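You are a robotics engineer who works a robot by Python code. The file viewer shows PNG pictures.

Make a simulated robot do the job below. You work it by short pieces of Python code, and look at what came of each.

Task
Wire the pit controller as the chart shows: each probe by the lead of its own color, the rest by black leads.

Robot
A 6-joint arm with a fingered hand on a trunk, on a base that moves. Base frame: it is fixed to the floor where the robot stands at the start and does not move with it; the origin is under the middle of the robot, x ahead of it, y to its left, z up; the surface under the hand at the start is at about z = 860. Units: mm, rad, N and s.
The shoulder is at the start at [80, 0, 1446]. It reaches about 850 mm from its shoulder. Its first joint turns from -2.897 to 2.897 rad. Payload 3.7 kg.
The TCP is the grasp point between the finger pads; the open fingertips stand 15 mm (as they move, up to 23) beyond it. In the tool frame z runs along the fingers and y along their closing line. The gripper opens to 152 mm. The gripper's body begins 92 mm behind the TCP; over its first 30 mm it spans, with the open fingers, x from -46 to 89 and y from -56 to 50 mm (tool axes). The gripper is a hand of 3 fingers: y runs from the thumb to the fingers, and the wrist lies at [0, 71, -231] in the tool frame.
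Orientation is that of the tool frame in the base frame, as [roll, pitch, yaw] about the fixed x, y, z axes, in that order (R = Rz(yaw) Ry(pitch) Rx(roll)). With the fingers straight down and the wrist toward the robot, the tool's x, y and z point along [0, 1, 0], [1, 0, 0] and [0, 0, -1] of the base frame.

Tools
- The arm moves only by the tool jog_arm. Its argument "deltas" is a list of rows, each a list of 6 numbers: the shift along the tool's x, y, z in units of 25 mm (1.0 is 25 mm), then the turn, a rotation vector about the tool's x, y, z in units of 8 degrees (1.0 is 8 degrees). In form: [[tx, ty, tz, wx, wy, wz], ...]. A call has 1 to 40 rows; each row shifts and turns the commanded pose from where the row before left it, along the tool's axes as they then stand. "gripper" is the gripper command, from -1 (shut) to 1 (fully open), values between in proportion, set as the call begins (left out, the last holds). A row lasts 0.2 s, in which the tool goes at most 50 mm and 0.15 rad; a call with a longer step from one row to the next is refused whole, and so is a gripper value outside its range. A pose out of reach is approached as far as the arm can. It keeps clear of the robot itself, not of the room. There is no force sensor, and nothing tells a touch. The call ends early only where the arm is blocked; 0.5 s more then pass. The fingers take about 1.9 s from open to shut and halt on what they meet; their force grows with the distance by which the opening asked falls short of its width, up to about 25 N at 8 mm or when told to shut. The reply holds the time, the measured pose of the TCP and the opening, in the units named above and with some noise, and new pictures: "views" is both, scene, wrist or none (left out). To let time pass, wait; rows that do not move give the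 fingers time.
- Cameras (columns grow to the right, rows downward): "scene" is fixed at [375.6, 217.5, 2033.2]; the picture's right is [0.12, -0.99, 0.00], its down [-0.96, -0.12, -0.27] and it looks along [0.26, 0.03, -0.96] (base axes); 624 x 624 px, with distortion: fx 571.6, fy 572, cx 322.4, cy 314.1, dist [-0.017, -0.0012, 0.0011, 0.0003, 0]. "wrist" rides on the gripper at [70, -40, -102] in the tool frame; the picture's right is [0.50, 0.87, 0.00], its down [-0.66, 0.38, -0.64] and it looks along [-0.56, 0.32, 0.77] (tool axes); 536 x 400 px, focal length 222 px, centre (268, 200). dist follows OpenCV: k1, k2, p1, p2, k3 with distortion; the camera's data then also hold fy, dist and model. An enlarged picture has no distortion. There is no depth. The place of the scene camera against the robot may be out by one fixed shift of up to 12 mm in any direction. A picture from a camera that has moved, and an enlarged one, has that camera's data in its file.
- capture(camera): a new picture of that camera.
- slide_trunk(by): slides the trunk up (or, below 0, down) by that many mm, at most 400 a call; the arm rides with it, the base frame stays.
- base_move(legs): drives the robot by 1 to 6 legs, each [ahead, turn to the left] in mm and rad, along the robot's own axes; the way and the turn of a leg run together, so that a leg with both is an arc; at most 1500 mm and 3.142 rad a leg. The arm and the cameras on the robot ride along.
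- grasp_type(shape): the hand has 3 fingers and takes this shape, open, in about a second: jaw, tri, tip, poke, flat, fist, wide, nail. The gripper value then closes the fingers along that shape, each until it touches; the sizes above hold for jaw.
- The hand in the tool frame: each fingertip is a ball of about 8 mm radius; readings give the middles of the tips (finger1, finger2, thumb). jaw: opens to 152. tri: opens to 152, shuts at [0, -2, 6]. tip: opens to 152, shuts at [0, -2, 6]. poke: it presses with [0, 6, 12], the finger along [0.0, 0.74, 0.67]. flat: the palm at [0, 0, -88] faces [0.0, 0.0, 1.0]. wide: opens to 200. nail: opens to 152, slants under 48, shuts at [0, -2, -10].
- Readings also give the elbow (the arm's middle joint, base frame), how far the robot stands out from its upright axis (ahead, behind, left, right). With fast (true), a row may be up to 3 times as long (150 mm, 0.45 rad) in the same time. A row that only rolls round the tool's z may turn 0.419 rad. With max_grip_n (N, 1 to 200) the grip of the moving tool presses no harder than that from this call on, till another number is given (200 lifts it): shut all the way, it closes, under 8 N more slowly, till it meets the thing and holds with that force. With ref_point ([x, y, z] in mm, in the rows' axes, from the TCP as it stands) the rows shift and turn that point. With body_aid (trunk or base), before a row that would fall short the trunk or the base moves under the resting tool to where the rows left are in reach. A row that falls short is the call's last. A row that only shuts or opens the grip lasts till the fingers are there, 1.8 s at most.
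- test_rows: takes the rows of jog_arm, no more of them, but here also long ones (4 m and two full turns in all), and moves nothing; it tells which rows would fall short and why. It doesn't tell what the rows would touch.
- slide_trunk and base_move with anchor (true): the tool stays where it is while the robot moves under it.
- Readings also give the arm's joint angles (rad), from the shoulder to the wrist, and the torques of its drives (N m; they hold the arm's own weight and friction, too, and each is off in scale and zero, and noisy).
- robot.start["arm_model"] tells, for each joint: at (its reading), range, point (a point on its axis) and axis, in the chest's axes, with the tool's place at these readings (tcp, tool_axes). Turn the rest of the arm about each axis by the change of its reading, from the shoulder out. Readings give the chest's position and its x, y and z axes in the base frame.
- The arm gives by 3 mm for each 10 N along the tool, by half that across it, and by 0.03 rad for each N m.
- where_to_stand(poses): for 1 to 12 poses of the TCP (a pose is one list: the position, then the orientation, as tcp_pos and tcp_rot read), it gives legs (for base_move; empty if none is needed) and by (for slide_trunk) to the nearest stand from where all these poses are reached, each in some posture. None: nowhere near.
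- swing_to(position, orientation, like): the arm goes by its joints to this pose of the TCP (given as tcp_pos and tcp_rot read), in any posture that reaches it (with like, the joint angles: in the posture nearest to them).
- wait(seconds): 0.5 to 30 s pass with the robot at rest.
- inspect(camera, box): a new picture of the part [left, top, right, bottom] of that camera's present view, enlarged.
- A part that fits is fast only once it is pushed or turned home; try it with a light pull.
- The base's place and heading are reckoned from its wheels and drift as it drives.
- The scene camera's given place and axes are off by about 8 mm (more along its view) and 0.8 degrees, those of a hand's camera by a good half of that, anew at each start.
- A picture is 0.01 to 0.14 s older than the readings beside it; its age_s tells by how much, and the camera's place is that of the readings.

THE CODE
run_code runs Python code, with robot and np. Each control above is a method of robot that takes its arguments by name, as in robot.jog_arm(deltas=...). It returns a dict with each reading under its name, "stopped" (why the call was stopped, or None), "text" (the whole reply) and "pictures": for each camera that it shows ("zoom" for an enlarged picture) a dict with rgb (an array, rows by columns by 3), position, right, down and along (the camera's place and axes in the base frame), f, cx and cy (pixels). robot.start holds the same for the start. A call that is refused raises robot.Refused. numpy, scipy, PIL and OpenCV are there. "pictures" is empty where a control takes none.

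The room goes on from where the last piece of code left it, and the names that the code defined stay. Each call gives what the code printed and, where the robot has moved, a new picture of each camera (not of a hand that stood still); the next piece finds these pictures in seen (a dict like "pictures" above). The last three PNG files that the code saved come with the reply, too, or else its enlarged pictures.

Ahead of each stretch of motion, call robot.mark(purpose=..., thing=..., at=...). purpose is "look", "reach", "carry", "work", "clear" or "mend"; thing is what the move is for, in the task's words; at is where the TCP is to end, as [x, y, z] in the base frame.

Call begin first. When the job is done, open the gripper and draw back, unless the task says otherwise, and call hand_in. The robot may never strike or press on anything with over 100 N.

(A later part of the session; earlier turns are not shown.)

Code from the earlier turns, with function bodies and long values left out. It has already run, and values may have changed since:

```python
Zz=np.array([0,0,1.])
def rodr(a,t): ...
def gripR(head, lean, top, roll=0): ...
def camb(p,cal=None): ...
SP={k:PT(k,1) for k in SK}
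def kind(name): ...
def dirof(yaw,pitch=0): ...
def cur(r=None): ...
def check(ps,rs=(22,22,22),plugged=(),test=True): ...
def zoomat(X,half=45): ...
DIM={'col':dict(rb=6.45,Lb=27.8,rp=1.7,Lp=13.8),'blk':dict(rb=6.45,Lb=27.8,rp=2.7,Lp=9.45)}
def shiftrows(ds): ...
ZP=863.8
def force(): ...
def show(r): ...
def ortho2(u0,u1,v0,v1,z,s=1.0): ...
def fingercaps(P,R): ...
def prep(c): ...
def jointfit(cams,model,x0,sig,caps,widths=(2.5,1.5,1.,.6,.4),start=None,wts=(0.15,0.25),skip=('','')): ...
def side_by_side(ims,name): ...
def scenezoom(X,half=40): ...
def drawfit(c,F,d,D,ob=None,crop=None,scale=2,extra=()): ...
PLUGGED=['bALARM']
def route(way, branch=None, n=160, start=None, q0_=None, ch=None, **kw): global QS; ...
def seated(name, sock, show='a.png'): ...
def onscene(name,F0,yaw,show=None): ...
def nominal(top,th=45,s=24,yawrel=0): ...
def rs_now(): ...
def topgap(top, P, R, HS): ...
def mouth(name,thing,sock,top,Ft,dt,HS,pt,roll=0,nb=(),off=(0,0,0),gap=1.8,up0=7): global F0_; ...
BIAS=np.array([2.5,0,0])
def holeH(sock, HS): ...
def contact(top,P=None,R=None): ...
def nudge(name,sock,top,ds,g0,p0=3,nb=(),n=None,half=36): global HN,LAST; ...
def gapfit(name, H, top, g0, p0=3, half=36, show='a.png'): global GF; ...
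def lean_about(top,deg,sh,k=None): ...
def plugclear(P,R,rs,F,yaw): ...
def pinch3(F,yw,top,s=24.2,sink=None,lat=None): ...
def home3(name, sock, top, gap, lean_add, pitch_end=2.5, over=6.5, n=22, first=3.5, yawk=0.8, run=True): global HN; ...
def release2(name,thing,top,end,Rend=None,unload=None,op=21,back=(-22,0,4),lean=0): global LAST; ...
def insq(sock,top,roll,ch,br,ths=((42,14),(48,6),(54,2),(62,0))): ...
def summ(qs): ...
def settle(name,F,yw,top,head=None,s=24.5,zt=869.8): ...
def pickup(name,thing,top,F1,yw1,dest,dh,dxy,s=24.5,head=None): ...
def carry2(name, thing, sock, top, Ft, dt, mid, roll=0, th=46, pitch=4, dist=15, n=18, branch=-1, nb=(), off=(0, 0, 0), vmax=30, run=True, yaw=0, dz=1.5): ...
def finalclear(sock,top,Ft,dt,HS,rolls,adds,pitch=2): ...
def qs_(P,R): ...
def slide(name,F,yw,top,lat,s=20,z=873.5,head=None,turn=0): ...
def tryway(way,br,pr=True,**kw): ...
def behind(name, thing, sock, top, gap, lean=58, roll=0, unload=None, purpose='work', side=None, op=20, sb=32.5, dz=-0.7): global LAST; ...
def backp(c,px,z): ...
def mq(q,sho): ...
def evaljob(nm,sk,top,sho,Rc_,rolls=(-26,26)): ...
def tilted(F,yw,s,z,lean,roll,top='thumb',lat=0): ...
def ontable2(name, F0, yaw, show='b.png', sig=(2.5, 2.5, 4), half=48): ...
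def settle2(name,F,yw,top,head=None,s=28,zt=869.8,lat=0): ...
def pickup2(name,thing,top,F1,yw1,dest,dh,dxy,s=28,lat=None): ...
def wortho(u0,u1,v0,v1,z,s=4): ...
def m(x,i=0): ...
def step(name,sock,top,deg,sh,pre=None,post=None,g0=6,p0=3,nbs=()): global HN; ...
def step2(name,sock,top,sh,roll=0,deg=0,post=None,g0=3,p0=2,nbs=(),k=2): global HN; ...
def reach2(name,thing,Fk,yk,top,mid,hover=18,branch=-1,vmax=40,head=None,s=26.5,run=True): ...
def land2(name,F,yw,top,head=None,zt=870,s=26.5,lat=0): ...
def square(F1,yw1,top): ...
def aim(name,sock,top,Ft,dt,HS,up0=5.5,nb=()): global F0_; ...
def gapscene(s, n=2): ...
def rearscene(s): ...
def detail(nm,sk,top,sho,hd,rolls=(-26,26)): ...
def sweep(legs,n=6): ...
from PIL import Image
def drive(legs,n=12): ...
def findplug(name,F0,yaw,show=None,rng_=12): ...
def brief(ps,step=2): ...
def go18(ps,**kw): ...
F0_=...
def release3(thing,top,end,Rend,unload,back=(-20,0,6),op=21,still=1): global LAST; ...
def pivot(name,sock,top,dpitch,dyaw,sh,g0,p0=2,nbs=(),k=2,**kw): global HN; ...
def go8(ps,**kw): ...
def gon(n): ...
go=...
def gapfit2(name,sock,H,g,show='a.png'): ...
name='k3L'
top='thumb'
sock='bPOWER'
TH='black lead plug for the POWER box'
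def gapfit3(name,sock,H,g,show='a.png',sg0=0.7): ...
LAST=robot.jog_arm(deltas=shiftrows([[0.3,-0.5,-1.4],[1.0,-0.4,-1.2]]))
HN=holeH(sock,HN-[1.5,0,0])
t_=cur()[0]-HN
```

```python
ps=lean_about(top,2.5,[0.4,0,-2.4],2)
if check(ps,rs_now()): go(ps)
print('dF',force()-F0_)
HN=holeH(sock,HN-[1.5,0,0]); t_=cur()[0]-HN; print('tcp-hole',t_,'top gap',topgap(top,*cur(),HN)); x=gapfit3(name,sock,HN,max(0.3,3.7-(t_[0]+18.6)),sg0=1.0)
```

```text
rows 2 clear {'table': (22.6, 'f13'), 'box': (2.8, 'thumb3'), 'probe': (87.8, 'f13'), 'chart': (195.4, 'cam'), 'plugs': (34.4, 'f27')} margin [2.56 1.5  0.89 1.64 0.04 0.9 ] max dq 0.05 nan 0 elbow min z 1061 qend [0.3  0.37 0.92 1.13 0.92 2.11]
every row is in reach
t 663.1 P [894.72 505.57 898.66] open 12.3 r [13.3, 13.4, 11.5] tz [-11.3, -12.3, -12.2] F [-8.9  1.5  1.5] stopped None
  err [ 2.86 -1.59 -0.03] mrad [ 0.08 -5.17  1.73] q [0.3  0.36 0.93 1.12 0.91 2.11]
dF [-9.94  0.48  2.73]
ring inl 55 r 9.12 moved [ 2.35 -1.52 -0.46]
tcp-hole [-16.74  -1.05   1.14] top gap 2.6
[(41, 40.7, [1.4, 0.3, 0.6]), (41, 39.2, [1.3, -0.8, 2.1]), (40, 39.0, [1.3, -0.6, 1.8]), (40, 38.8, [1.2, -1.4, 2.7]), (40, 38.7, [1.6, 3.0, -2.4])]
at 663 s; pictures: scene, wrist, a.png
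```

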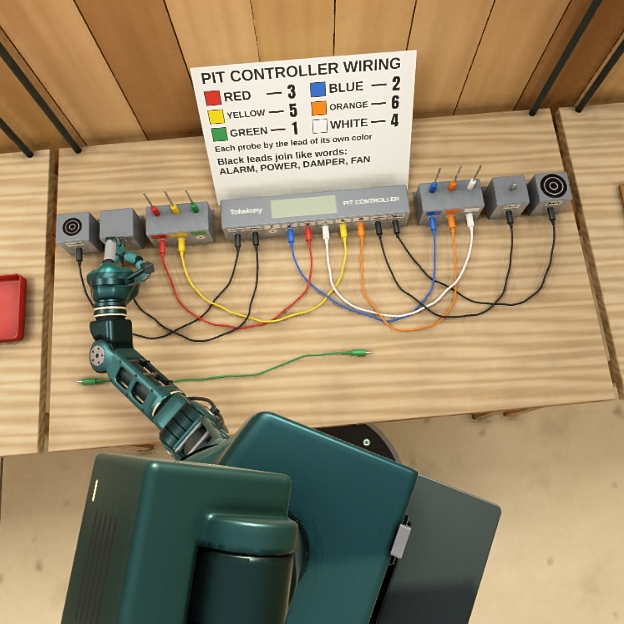

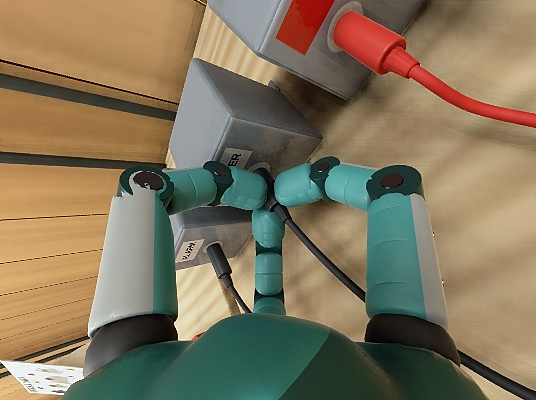

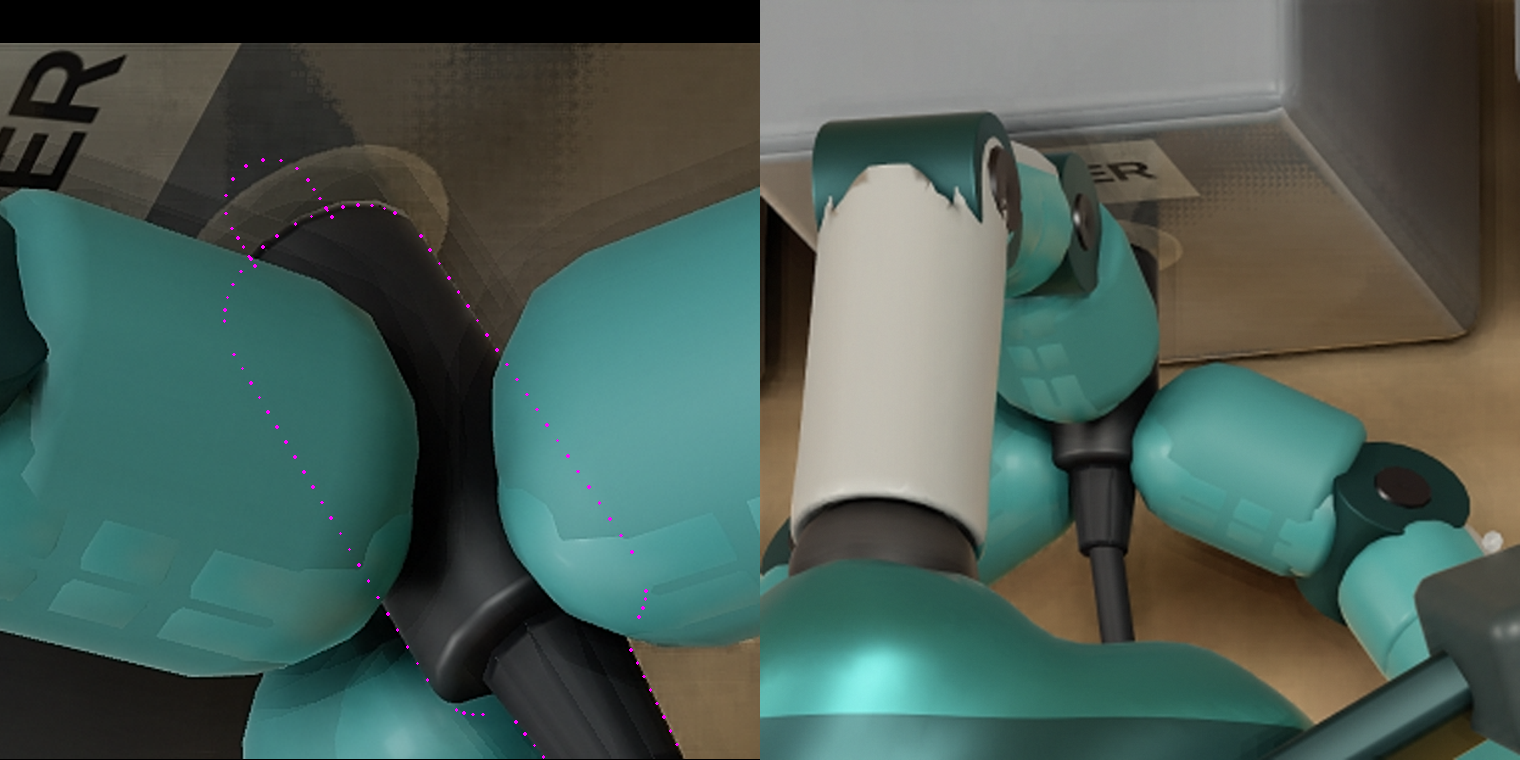

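```python
LAST=robot.jog_arm(deltas=shiftrows([[2.0,0,0.2],[1.8,0,0]])); show(LAST); print('dF',force()-F0_)
HN=holeH(sock,HN-[1.5,0,0]); t_=cur()[0]-HN; print('tcp-hole',t_,'top gap',topgap(top,*cur(),HN)); x=gapfit3(name,sock,HN,0.4,sg0=1.0)
```

```text
t 664.0 P [894.84 507.27 898.98] open 12.6 r [14.1, 13.4, 12.0] tz [-12.2, -12.3, -13.0] F [-12.8  -0.1   1.1] stopped None
dF [-13.88  -1.11   2.31]
ring inl 53 r 9.31 moved [0.04 1.78 0.11]
tcp-hole [-15.15  -1.13   1.36] top gap 1.4
[(41, 40.6, [-0.2, 1.6, -1.4]), (42, 40.0, [-0.1, 0.6, -0.2]), (41, 39.7, [-0.2, 0.2, 0.3]), (40, 39.3, [0.2, 2.6, -2.7]), (41, 39.2, [0.0, 2.3, -2.3])]
at 664 s; pictures: scene, wrist, a.png
```

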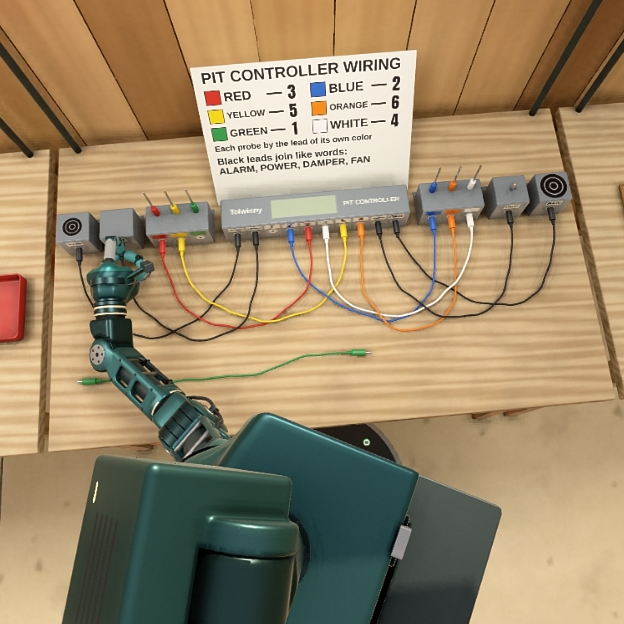

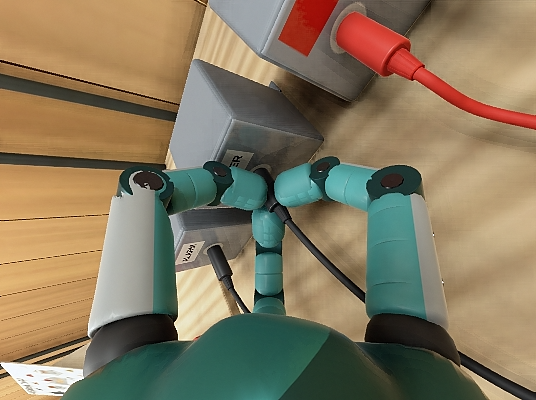

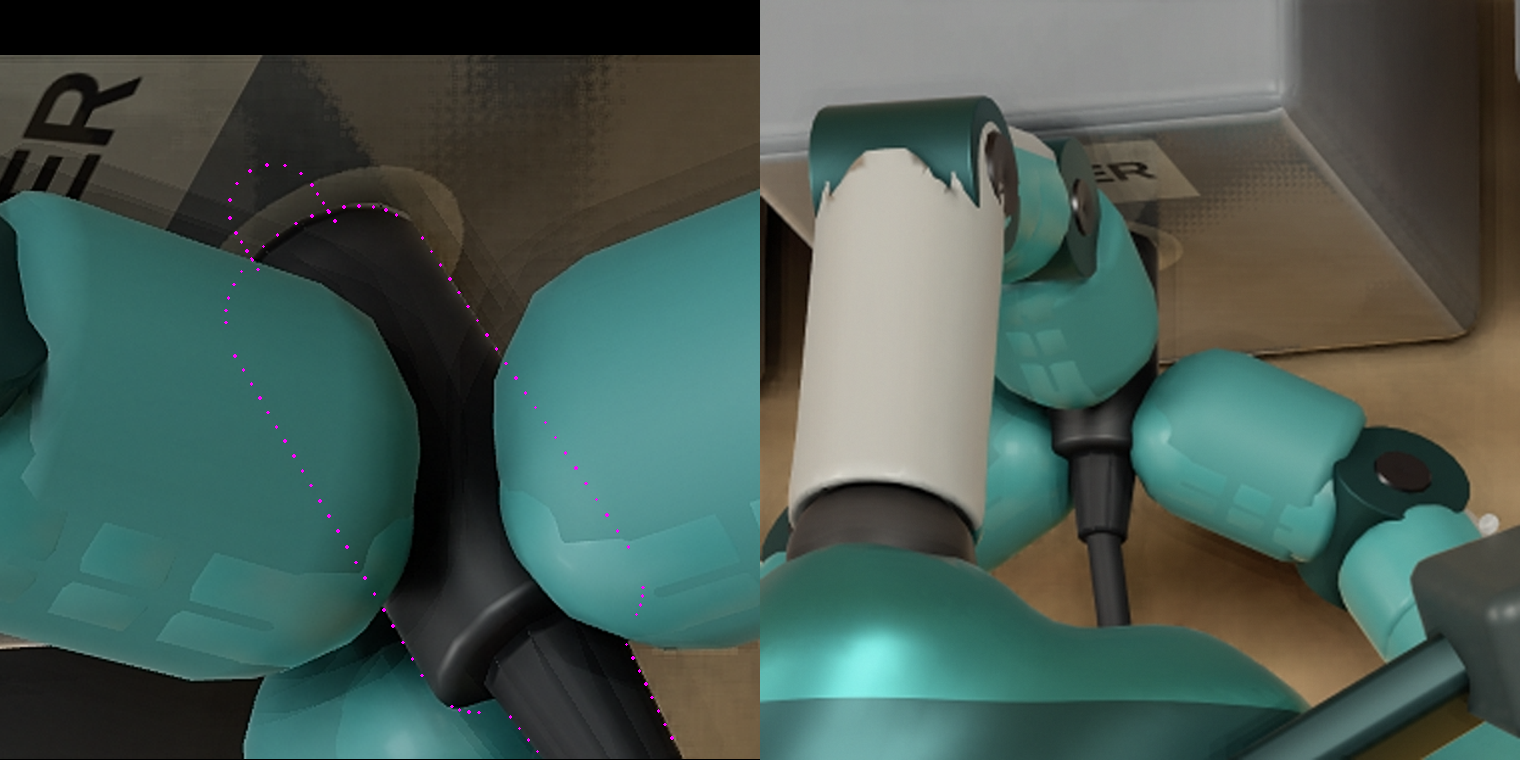

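```python
release3(TH,top,[-62,10,46],gripR(14,48,top,0),4.5,back=(-22,0,5),op=21,still=0)
PLUGGED.append('bPOWER'); seated(name,sock); print([(s_,np.round(rearscene(s_)[0],1)) for s_ in ('bPOWER','bALARM','cPOWER','byel')])
ortho2(500,930,-60,700,ZP,1.7).save('b.png')
```

```text
unload 4.5 dF [-5.93  0.76  3.29]
[(896, 506, 899, 59), (891, 506, 900, 59), (881, 506, 902, 59), (866, 506, 908, 59), (850, 508, 918, 57), (838, 512, 931, 53), (835, 514, 940, 50), (834, 516, 945, 48)]
rows 7 clear {'table': (21.2, 'f13'), 'box': (-2.6, 'thumb3'), 'probe': (82.7, 'f13'), 'chart': (195.2, 'cam'), 'plugs': (31.5, 'f16')} margin [2.56 1.27 0.89 0.94 0.04 0.89] max dq 0.24 nan 0 elbow min z 1033 qend [0.31 0.12 1.63 1.92 0.6  1.18]
every row is in reach
t 666.5 P [834.78 516.   945.56] open 20.5 r [18.6, 18.5, 17.5] tz [-10.9, -10.0, -9.4] F [-2.1 -0.5  0.3] stopped None
  err [ 0.81 -0.32  0.1 ] mrad [ 1.53  9.66 -1.23] q [0.31 0.12 1.63 1.93 0.6  1.17]
[('bPOWER', array([-0.1, -0. ,  1.9,  0.1,  0. ])), ('bALARM', array([0.1, 1.6, 2.8, 0. , 0. ])), ('cPOWER', array([-0.3,  0.2,  0.8, -0. , -0. ])), ('byel', array([-0.3, -0.1,  1. ,  0.1,  0. ]))]
at 667 s; pictures: scene, wrist, a.png, b.png
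```

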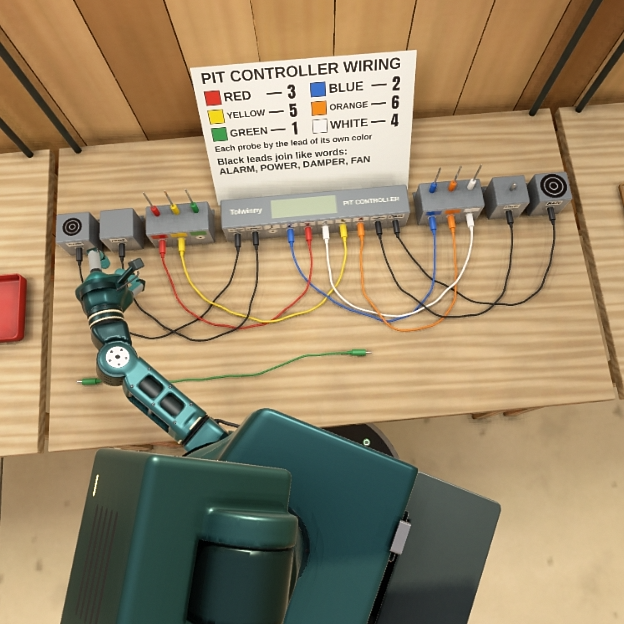

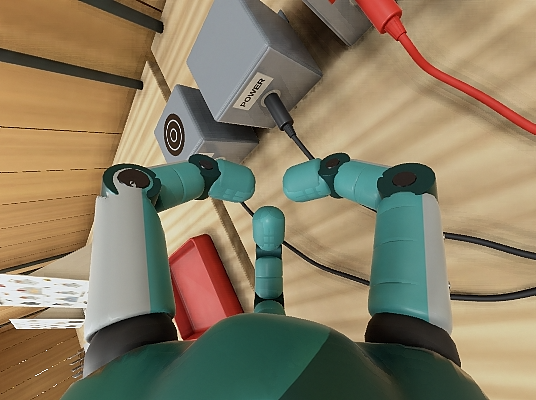

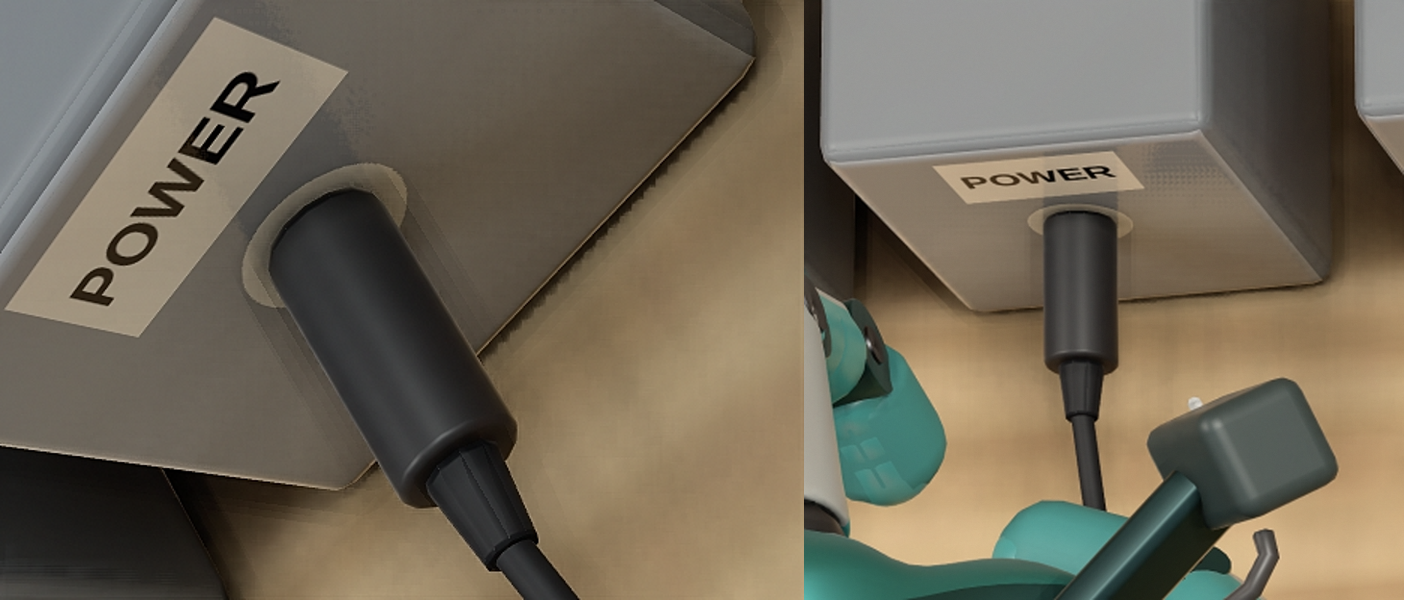

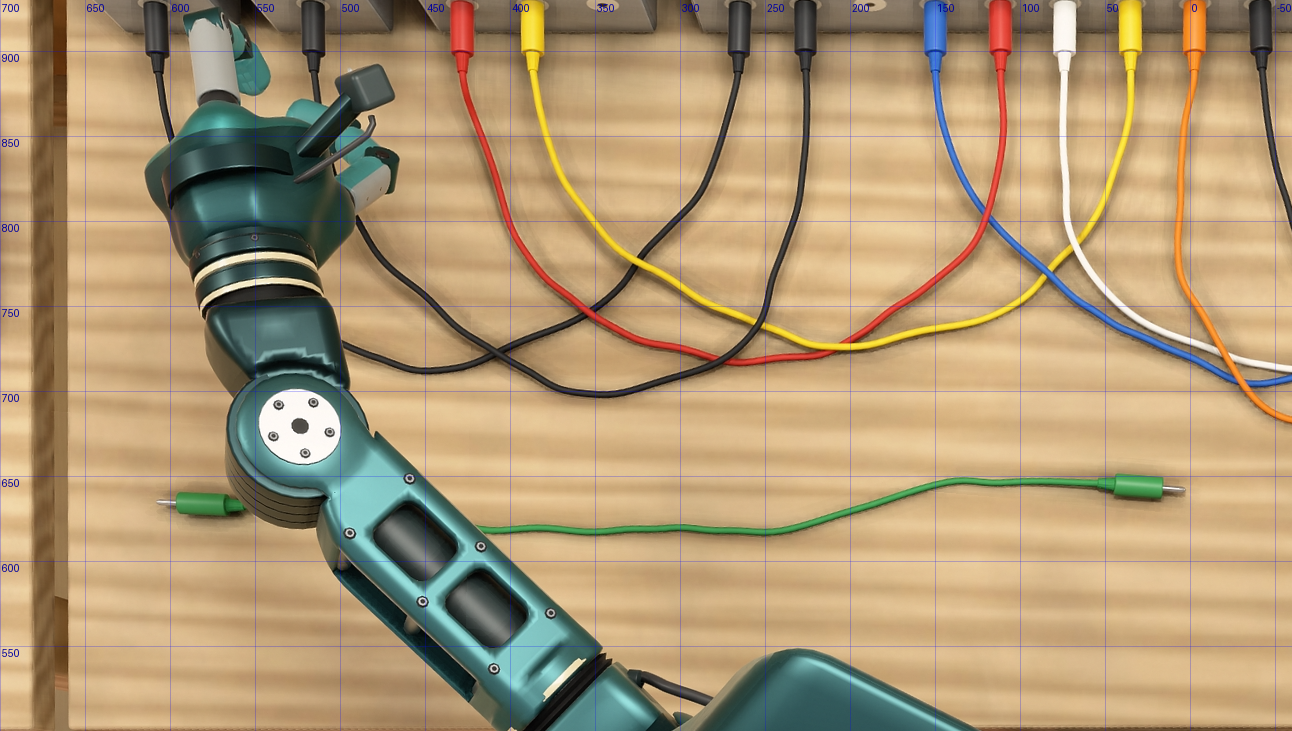

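```python
name='grL'; top='thumb'; sock='bgr'; TH='green lead plug for the probe'
Fk,yk=onscene(name,(634,594),88)
mid=[(770,545,955),(690,560,945)]
reach2(name,TH,Fk,yk,top,mid,run=False); print(np.round(QS[::16],2))
for roll in (-26,26):
    Fe,de=nominal(top,42,28,0); finalclear(sock,top,Fe,de,SP[sock]-BIAS,(roll,),(0,8,14),pitch=1.5)
```

```text
grL scene [633.55 594.22  88.45] [499] [259] edge [634.   594.1   87.83] 67 65
[(835, 516, 946, 48), (823, 523, 949, 53), (792, 538, 954, 56), (748, 550, 954, 49), (683, 562, 943, 36), (634, 578, 894, 30)]
rows 16 clear {'table': (20.6, 'f13'), 'box': (64.8, 'thumb1'), 'probe': (129.0, 'thumb3'), 'chart': (213.4, 'cam'), 'plugs': (55.3, 'f10')} margin [2.23 1.12 0.66 0.92 0.36 0.86] max dq 0.18 nan 0 elbow min z 1025 qend [ 0.45  0.01  1.78  0.99 -1.03  2.09]
every row is in reach
[[ 0.31  0.13  1.63  1.94  0.6   1.16]
 [ 0.41  0.01  1.69  1.73  0.18  1.41]
 [ 0.52 -0.03  1.72  1.55 -0.16  1.62]
 [ 0.6  -0.03  1.76  1.4  -0.45  1.78]
 [ 0.63 -0.01  1.8   1.27 -0.67  1.91]
 [ 0.63  0.01  1.85  1.16 -0.84  2.  ]
 [ 0.61  0.02  1.88  1.08 -0.96  2.07]
 [ 0.57  0.03  1.9   1.03 -1.05  2.11]
 [ 0.53  0.04  1.89  0.99 -1.09  2.14]
 [ 0.49  0.04  1.84  0.98 -1.11  2.14]]
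-26 0 lean 49.4 top -15.0 table (13.5, 'f23') plugs (4.4, 'f24') q [1.77 0.6  0.94]
-26 8 lean 56.1 top -8.8 table (10.0, 'f27') plugs (6.6, 'f22') q [1.39 0.53 1.31]
-26 14 lean 61.3 top -3.9 table (5.3, 'f27') plugs (7.8, 'f21') q [1.05 0.53 1.65]
26 0 lean 49.4 top -15.0 table (13.5, 'f13') plugs (4.2, 'f23') q [2.34 0.21 1.26]
26 8 lean 56.1 top -8.8 table (10.0, 'f17') plugs (1.4, 'f23') q [1.28 0.28 2.32]
26 14 lean 61.3 top -3.9 table (5.2, 'f17') plugs (-0.7, 'f23') q [0.95 0.44 2.65]
at 667 s; pictures: scene, wrist, 4865_zoom.png
```

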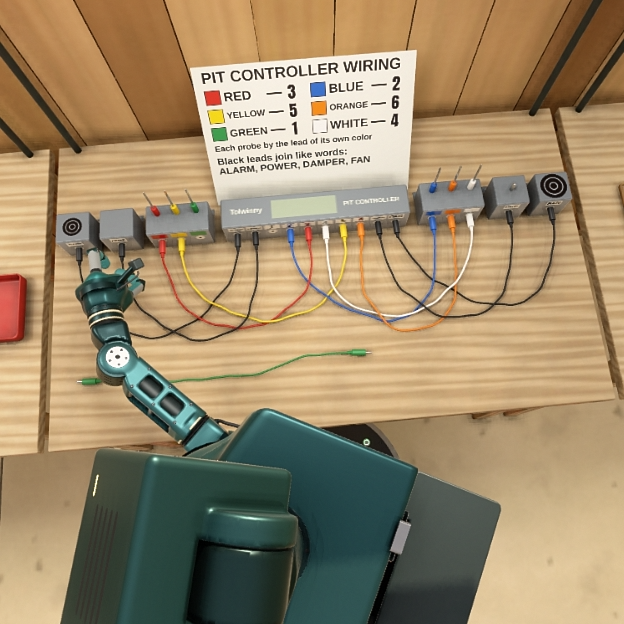

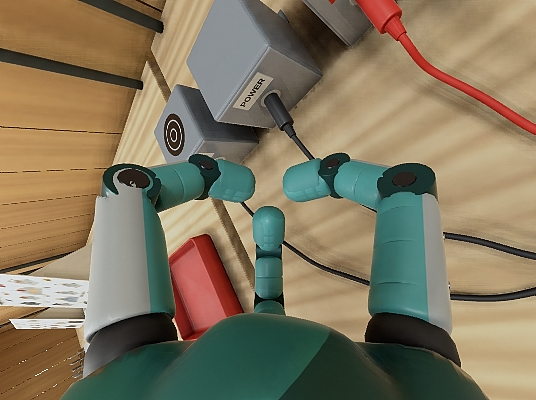

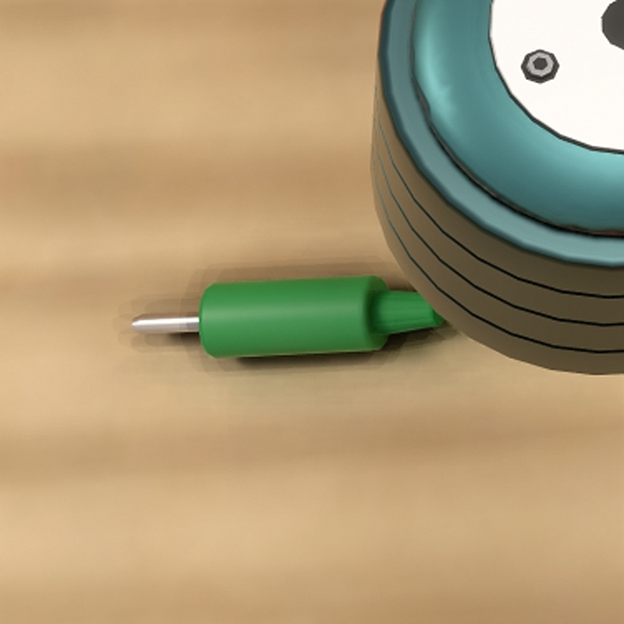

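```python
r_=reach2(name,TH,Fk,yk,top,mid,run=True)
if r_:
    F,yw=r_
    if np.linalg.norm(F-(Fk-BIAS))<5:
        F1,yw1=land2(name,F,yw,top); ok=square(F1,yw1,top)
```

```text
[(835, 516, 946, 48), (823, 523, 949, 53), (792, 538, 954, 56), (748, 550, 954, 49), (683, 562, 943, 36), (634, 578, 894, 30)]
rows 16 clear {'table': (20.6, 'f13'), 'box': (64.8, 'thumb1'), 'probe': (129.0, 'thumb3'), 'chart': (213.4, 'cam'), 'plugs': (55.3, 'f10')} margin [2.23 1.12 0.66 0.92 0.36 0.86] max dq 0.18 nan 0 elbow min z 1025 qend [ 0.45  0.01  1.78  0.99 -1.03  2.09]
every row is in reach
t 670.2 P [632.2  580.64 884.59] open 25.7 r [20.3, 21.1, 20.5] tz [-10.1, -9.7, -9.9] F [ 0.9 -0.4  0.3] stopped None
  err [ 2.25  0.99 -1.42] mrad [ -8.18  -0.79 -21.69] q [ 0.44  0.01  1.78  0.97 -1.    2.1 ]
grL edge [629.5  596.22  88.15 863.47] [72, 0] [75]
tips [[-29.8, -20.3, 888.4], [-29.4, 15.2, 887.5], [-2.5, -3.0, 903.3]]
rows 3 clear {'table': (1.4, 'f13'), 'box': (191.4, 'cam'), 'probe': (260.6, 'cam'), 'chart': (334.9, 'wrist'), 'plugs': (171.0, 'cam')} margin [2.42 1.16 0.78 1.83 0.99 0.89] max dq 0.04 nan 0 elbow min z 1027 qend [ 0.44  0.01  1.71  1.03 -0.99  2.01]
every row is in reach
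t 671.0 P [630.04 582.67 866.86] open 25.7 r [20.3, 21.1, 20.5] tz [-10.1, -9.7, -9.9] F [ 0.5  0.5 -0.4] stopped None
  err [ 1.    0.9  -0.15] mrad [ 2.18 -1.26 -1.51] q [ 0.44  0.01  1.7   1.04 -0.99  2.  ]
grL edge [630.09 595.9   87.78 863.76] [71, 0] [77]
tips [[-27.0, -18.0, 870.5], [-27.8, 17.5, 869.7], [-0.5, 0.1, 885.7]]
square True 0.3
at 671 s; pictures: scene, wrist, a.png, b.png
```

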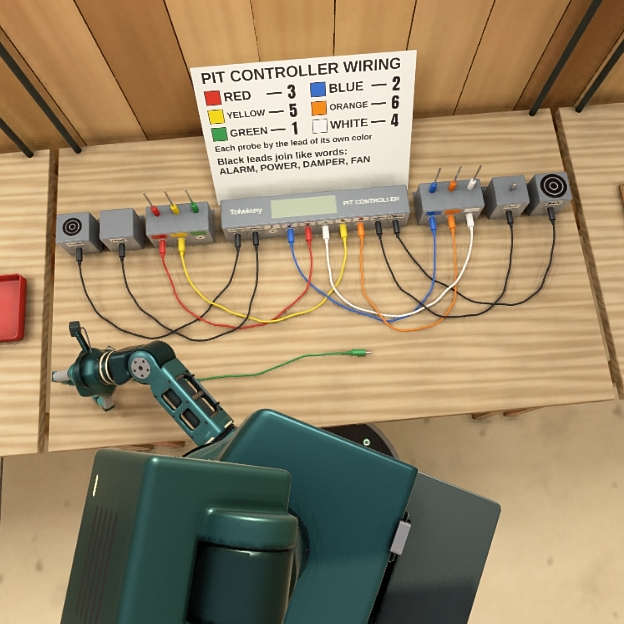

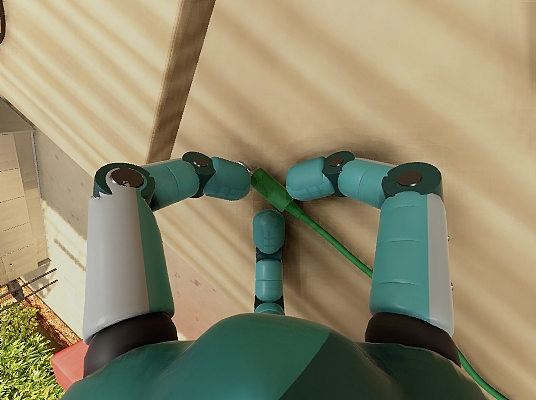

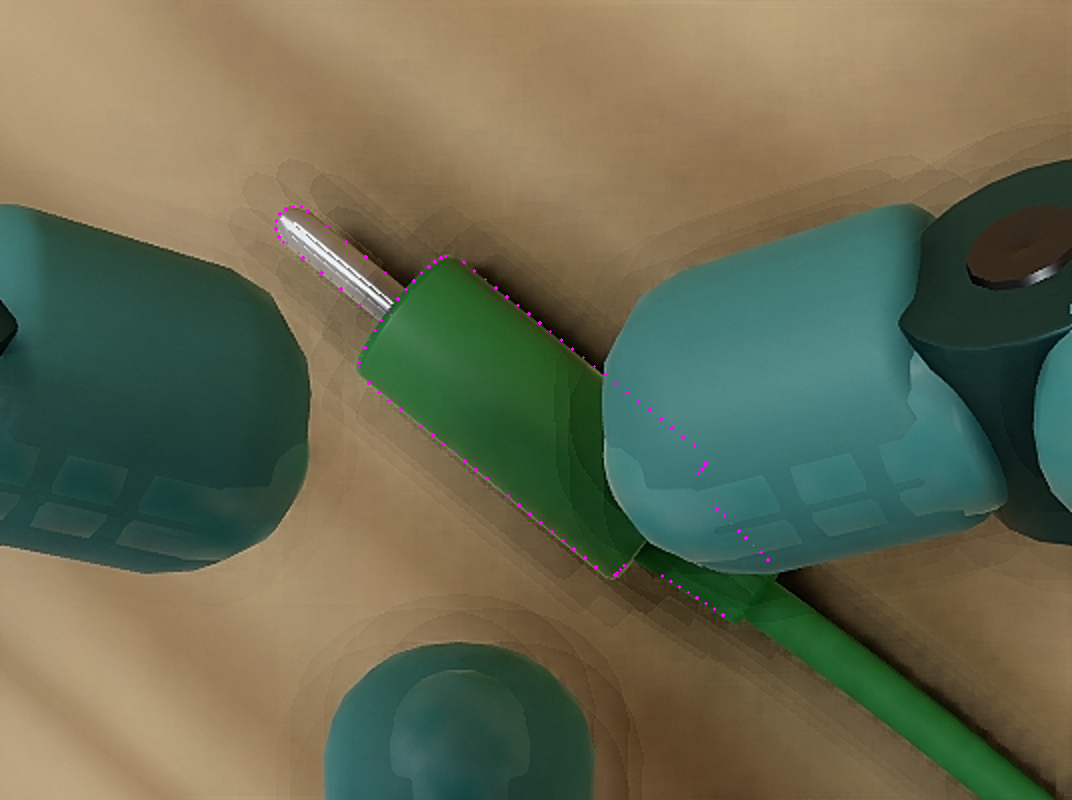

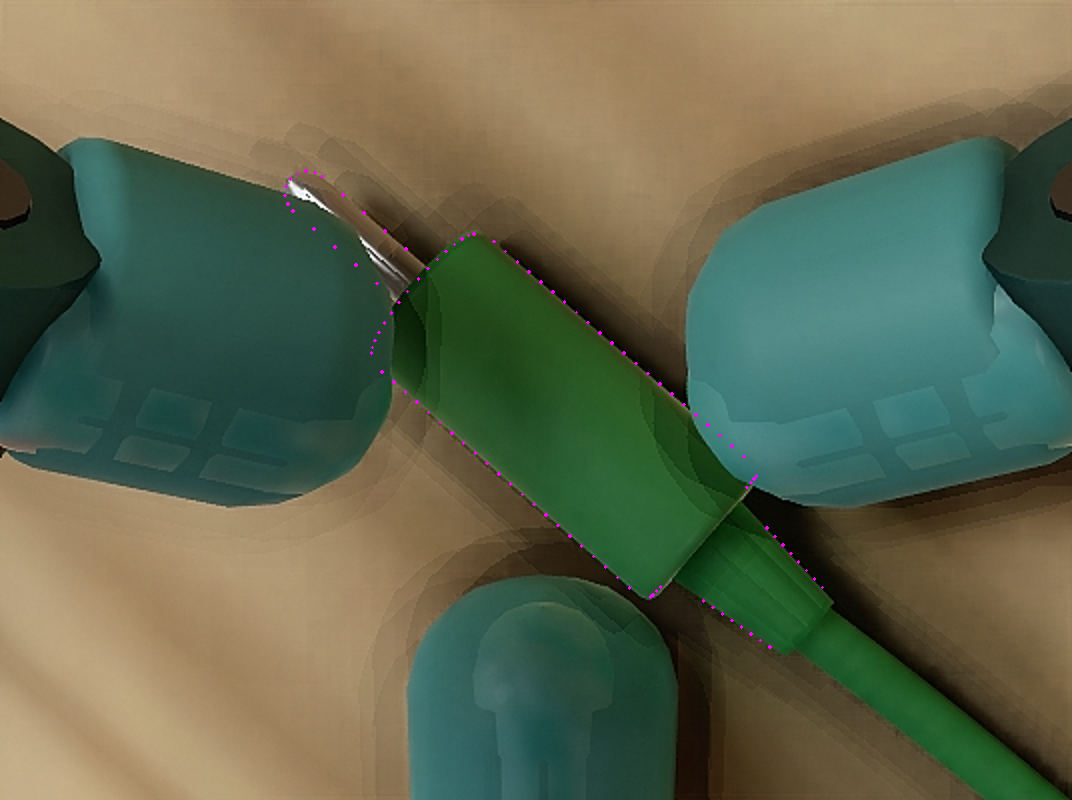

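```python
r_=pickup2(name,TH,top,F1,yw1,SP[sock]-[45,0,0],-6,(12,-6),s=26.0)
if r_:
    Ft,dt=r_
    Pn,Rn=cur(); mid=[(np.array([695,535,945.]),rodr(Zz,np.radians(-22))@Rn),((765,420,975),None),((815,352,945),None)]
    carry2(name,TH,sock,top,Ft,dt,mid,roll=-25,th=42,pitch=3,dist=15,branch=1,nb=(),dz=1.2,run=False); print(np.round(QS[::16],2))
```

```text
shift [-0.32 -1.18  0.  ] sink 3.1
t 672.1 P [629.36 579.66 865.26] open 13.9 r [14.7, 14.7, 13.8] tz [-10.1, -9.7, -10.6] F [0.2 0.5 2.5] stopped None
tip z [870.34 869.96 881.34] top r 13.8
rows 4 clear {'table': (1.3, 'f13'), 'box': (190.7, 'cam'), 'probe': (246.3, 'cam'), 'chart': (332.4, 'wrist'), 'plugs': (170.3, 'cam')} margin [2.41 1.13 0.72 1.82 0.98 0.84] max dq 0.05 nan 0 elbow min z 1026 qend [ 0.46 -0.02  1.84  0.95 -0.96  2.16]
every row is in reach
t 673.9 P [642.25 576.08 896.54] open 13.8 r [14.7, 14.7, 12.5] tz [-10.1, -9.7, -11.2] F [ 0.  -0.5  0.1] stopped None
  err [ 0.89  2.42 -1.72] mrad [-0.47 -2.13  4.33] q [ 0.46 -0.02  1.83  0.97 -0.95  2.14]
grL coarse [ 1.71  0.46  1.71 -1.63  2.98] 63 edge [ 1.83  0.33  2.31 -0.34  0.96] inl 55 [58] | s 27.0 yaw 81.9 pitch -2.3 th_rel 34.0 yaw_rel -0.3
pre [866.56 339.93 898.29] 50.4
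[(642, 576, 897, 32), (665, 562, 920, 30), (712, 512, 955, 36), (745, 453, 972, 52), (777, 401, 973, 60), (810, 355, 949, 57), (847, 343, 902, 50)]
rows 20 clear {'table': (15.4, 'f23'), 'box': (20.0, 'thumb3'), 'probe': (61.0, 'thumb7'), 'chart': (119.4, 'thumb3'), 'plugs': (18.7, 'f21')} margin [2.23 0.85 0.46 1.12 0.27 0.37] max dq 0.18 nan 0 elbow min z 1024 qend [0.53 0.07 1.52 1.72 0.64 1.  ]
every row is in reach
[[ 0.45 -0.01  1.83  0.96 -0.95  2.15]
 [ 0.44 -0.01  1.96  0.69 -0.92  2.46]
 [ 0.47 -0.04  2.05  0.54 -0.87  2.63]
 [ 0.54 -0.1   2.09  0.58 -0.76  2.56]
 [ 0.62 -0.2   2.1   0.73 -0.54  2.36]
 [ 0.63 -0.28  2.07  0.95 -0.27  2.07]
 [ 0.58 -0.3   2.    1.19  0.03  1.73]
 [ 0.51 -0.25  1.93  1.42  0.32  1.41]
 [ 0.48 -0.15  1.84  1.62  0.54  1.15]
 [ 0.47 -0.03  1.68  1.73  0.67  0.99]]
at 674 s; pictures: scene, wrist, a.png
```

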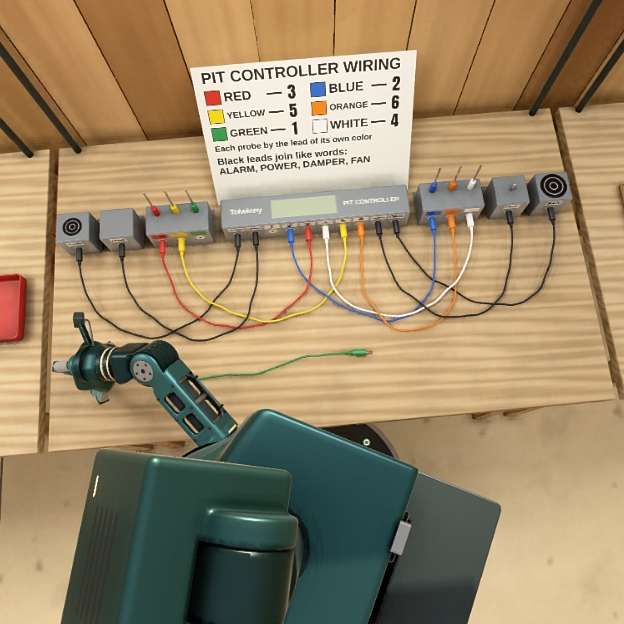

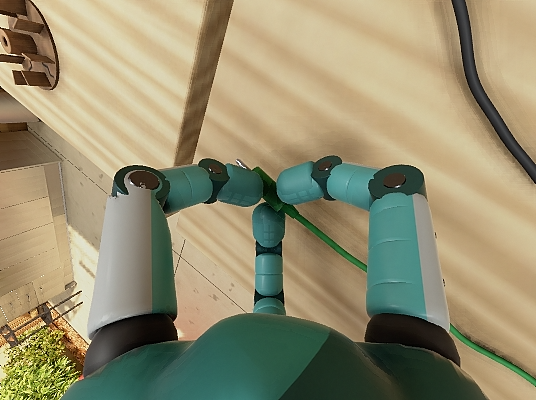

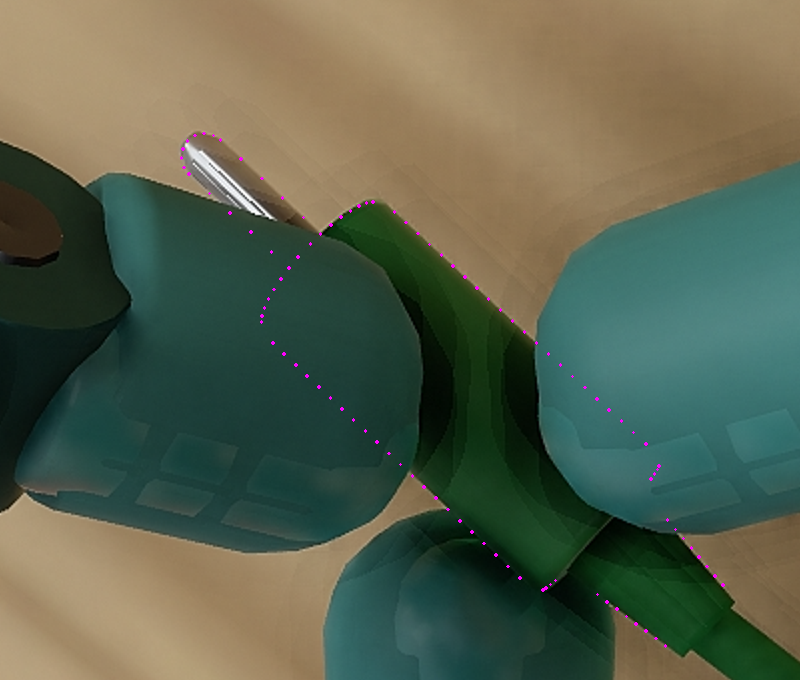

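```python
mid=[((705,535,945),None),((780,425,968),None),((818,354,940),None)]
carry2(name,TH,sock,top,Ft,dt,mid,roll=-25,th=44,pitch=3,dist=15,branch=1,nb=(),dz=1.2,run=False); print(np.round(QS[:,1].min(),2))
if QS[:,1].min()>-0.33:
    r_=carry2(name,TH,sock,top,Ft,dt,mid,roll=-25,th=44,pitch=3,dist=15,branch=1,nb=(),dz=1.2,n=16,off=(0,2.2,-1),run=True)
    if r_: Ft,dt,HS=r_; print(HS-SP[sock])
```

```text
pre [866.64 340.11 898.68] 52.1
[(642, 576, 897, 32), (655, 570, 908, 39), (687, 550, 934, 51), (726, 511, 954, 58), (768, 445, 967, 59), (807, 368, 951, 56), (848, 343, 902, 52)]
rows 20 clear {'table': (14.4, 'f27'), 'box': (21.1, 'thumb3'), 'probe': (62.8, 'thumb3'), 'chart': (120.5, 'thumb3'), 'plugs': (18.7, 'f21')} margin [2.33 0.92 0.65 1.19 0.29 0.85] max dq 0.15 nan 0 elbow min z 1024 qend [0.53 0.06 1.51 1.64 0.62 1.08]
every row is in reach
-0.23
pre [866.64 340.11 898.68] 52.1
[(642, 576, 897, 32), (655, 570, 908, 39), (687, 550, 934, 51), (726, 511, 954, 58), (768, 445, 967, 59), (807, 368, 951, 56), (848, 343, 902, 52)]
rows 20 clear {'table': (14.4, 'f27'), 'box': (21.1, 'thumb3'), 'probe': (62.8, 'thumb3'), 'chart': (120.5, 'thumb3'), 'plugs': (18.7, 'f21')} margin [2.33 0.92 0.65 1.19 0.29 0.85] max dq 0.15 nan 0 elbow min z 1024 qend [0.53 0.06 1.51 1.64 0.62 1.08]
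every row is in reach
t 678.5 P [866.29 338.11 897.1 ] open 8.2 r [12.8, 13.6, 5.9] tz [-9.8, -9.6, -16.6] F [ 2.7 -0.6 -2.2] stopped None
  err [-0.3  -1.89 -1.58] mrad [ 5.24  1.19 -0.53] q [0.54 0.05 1.51 1.63 0.61 1.09]
grL coarse [ 1.25  0.56  0.16 -0.8  -7.85] 58 edge [ 1.33  0.73  0.16 -0.47 -8.44] inl 52 [52] | s 28.3 yaw -0.1 pitch 4.7 th_rel 42.5 yaw_rel -0.8
r [12.8 13.6  5.9]
rings [('bgr', 120)] off [-0.43  1.78 -0.24  0.  ] sd [0.45 0.22 0.56 8.  ] radii [9.12]
tip-hole [-14.85  -2.32  -0.14]
top gap at flush by pitch [(0, 47.7, -2.4), (6, 53.3, 1.6), (12, 58.8, 5.0), (18, 64.5, 8.2)]
[-0.43  1.79 -0.24]
at 679 s; pictures: scene, wrist, a.png
```

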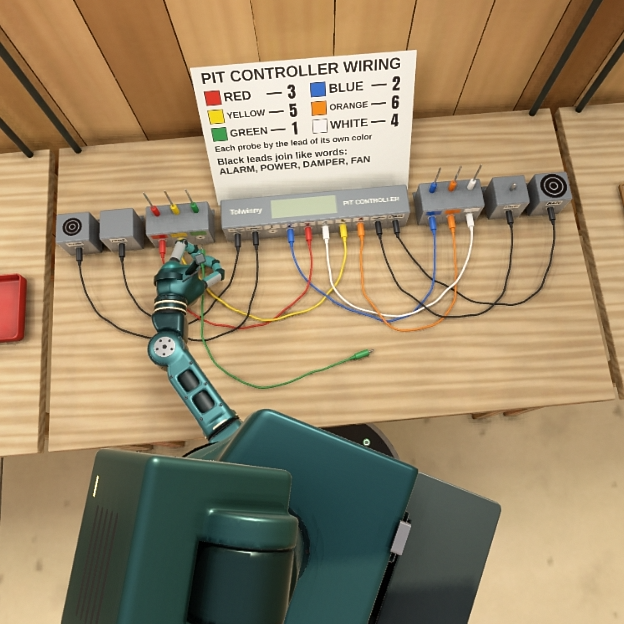

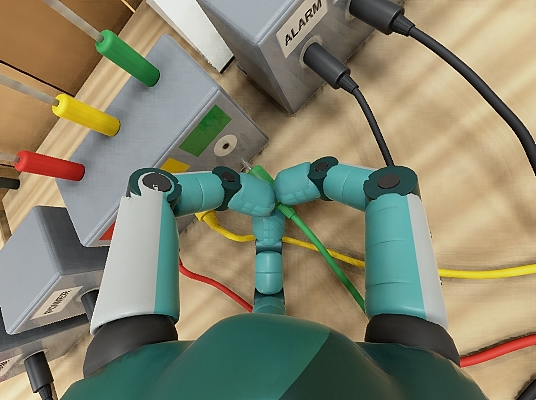

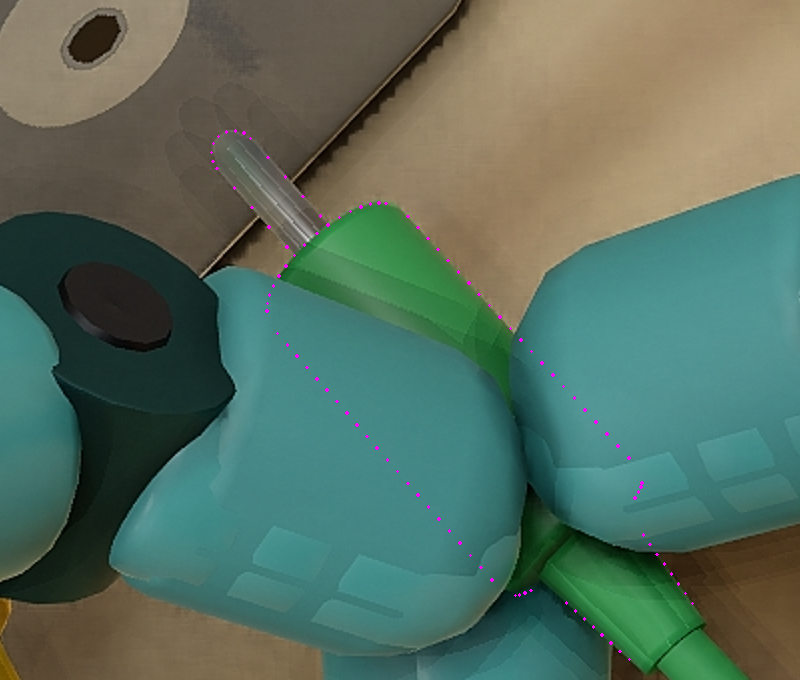

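```python
r_=mouth(name,TH,sock,top,Ft,dt,HS,1.5,roll=-25,nb=(),off=HS-SP[sock],up0=5.6,gap=2.8)
if r_: Ft,dt,HS,o=r_
cs=scenezoom(SP[sock]+[-8,0,0],14); Image.fromarray(cs['rgb']).resize((936,936),Image.BICUBIC).save('b.png')
```

```text
rows 4 clear {'table': (13.4, 'f27'), 'box': (10.8, 'thumb5'), 'probe': (49.2, 'thumb7'), 'chart': (111.8, 'thumb3'), 'plugs': (10.3, 'f22')} margin [2.3  1.21 1.04 1.06 0.34 1.92] max dq 0.08 nan 0 elbow min z 1029 qend [0.56 0.1  1.51 1.8  0.6  0.92]
every row is in reach
t 680.3 P [877.56 342.71 898.  ] open 7.7 r [12.8, 13.6, 5.7] tz [-9.8, -9.6, -15.9] F [-0.9 -1.5 -1.6] stopped None
  err [-0.92  2.13 -0.87] mrad [-5.28 -6.78  0.98] q [0.56 0.09 1.51 1.77 0.6  0.94]
grL coarse [ 0.16  0.44  0.26  0.56 -0.71] 66 edge [ 0.23  0.6   0.27  0.56 -1.  ] inl 50 [52] | s 28.6 yaw 0.1 pitch 0.7 th_rel 43.5 yaw_rel -0.2
rings [('bgr', 113)] off [-0.35  3.51 -1.2   0.  ] sd [0.4  0.22 0.61 8.  ] radii [9.12]
tip-hole [-3.55  0.36 -0.51] across the view 0.3 top gap now 16.0
at 680 s; pictures: scene, wrist, a.png, b.png
```

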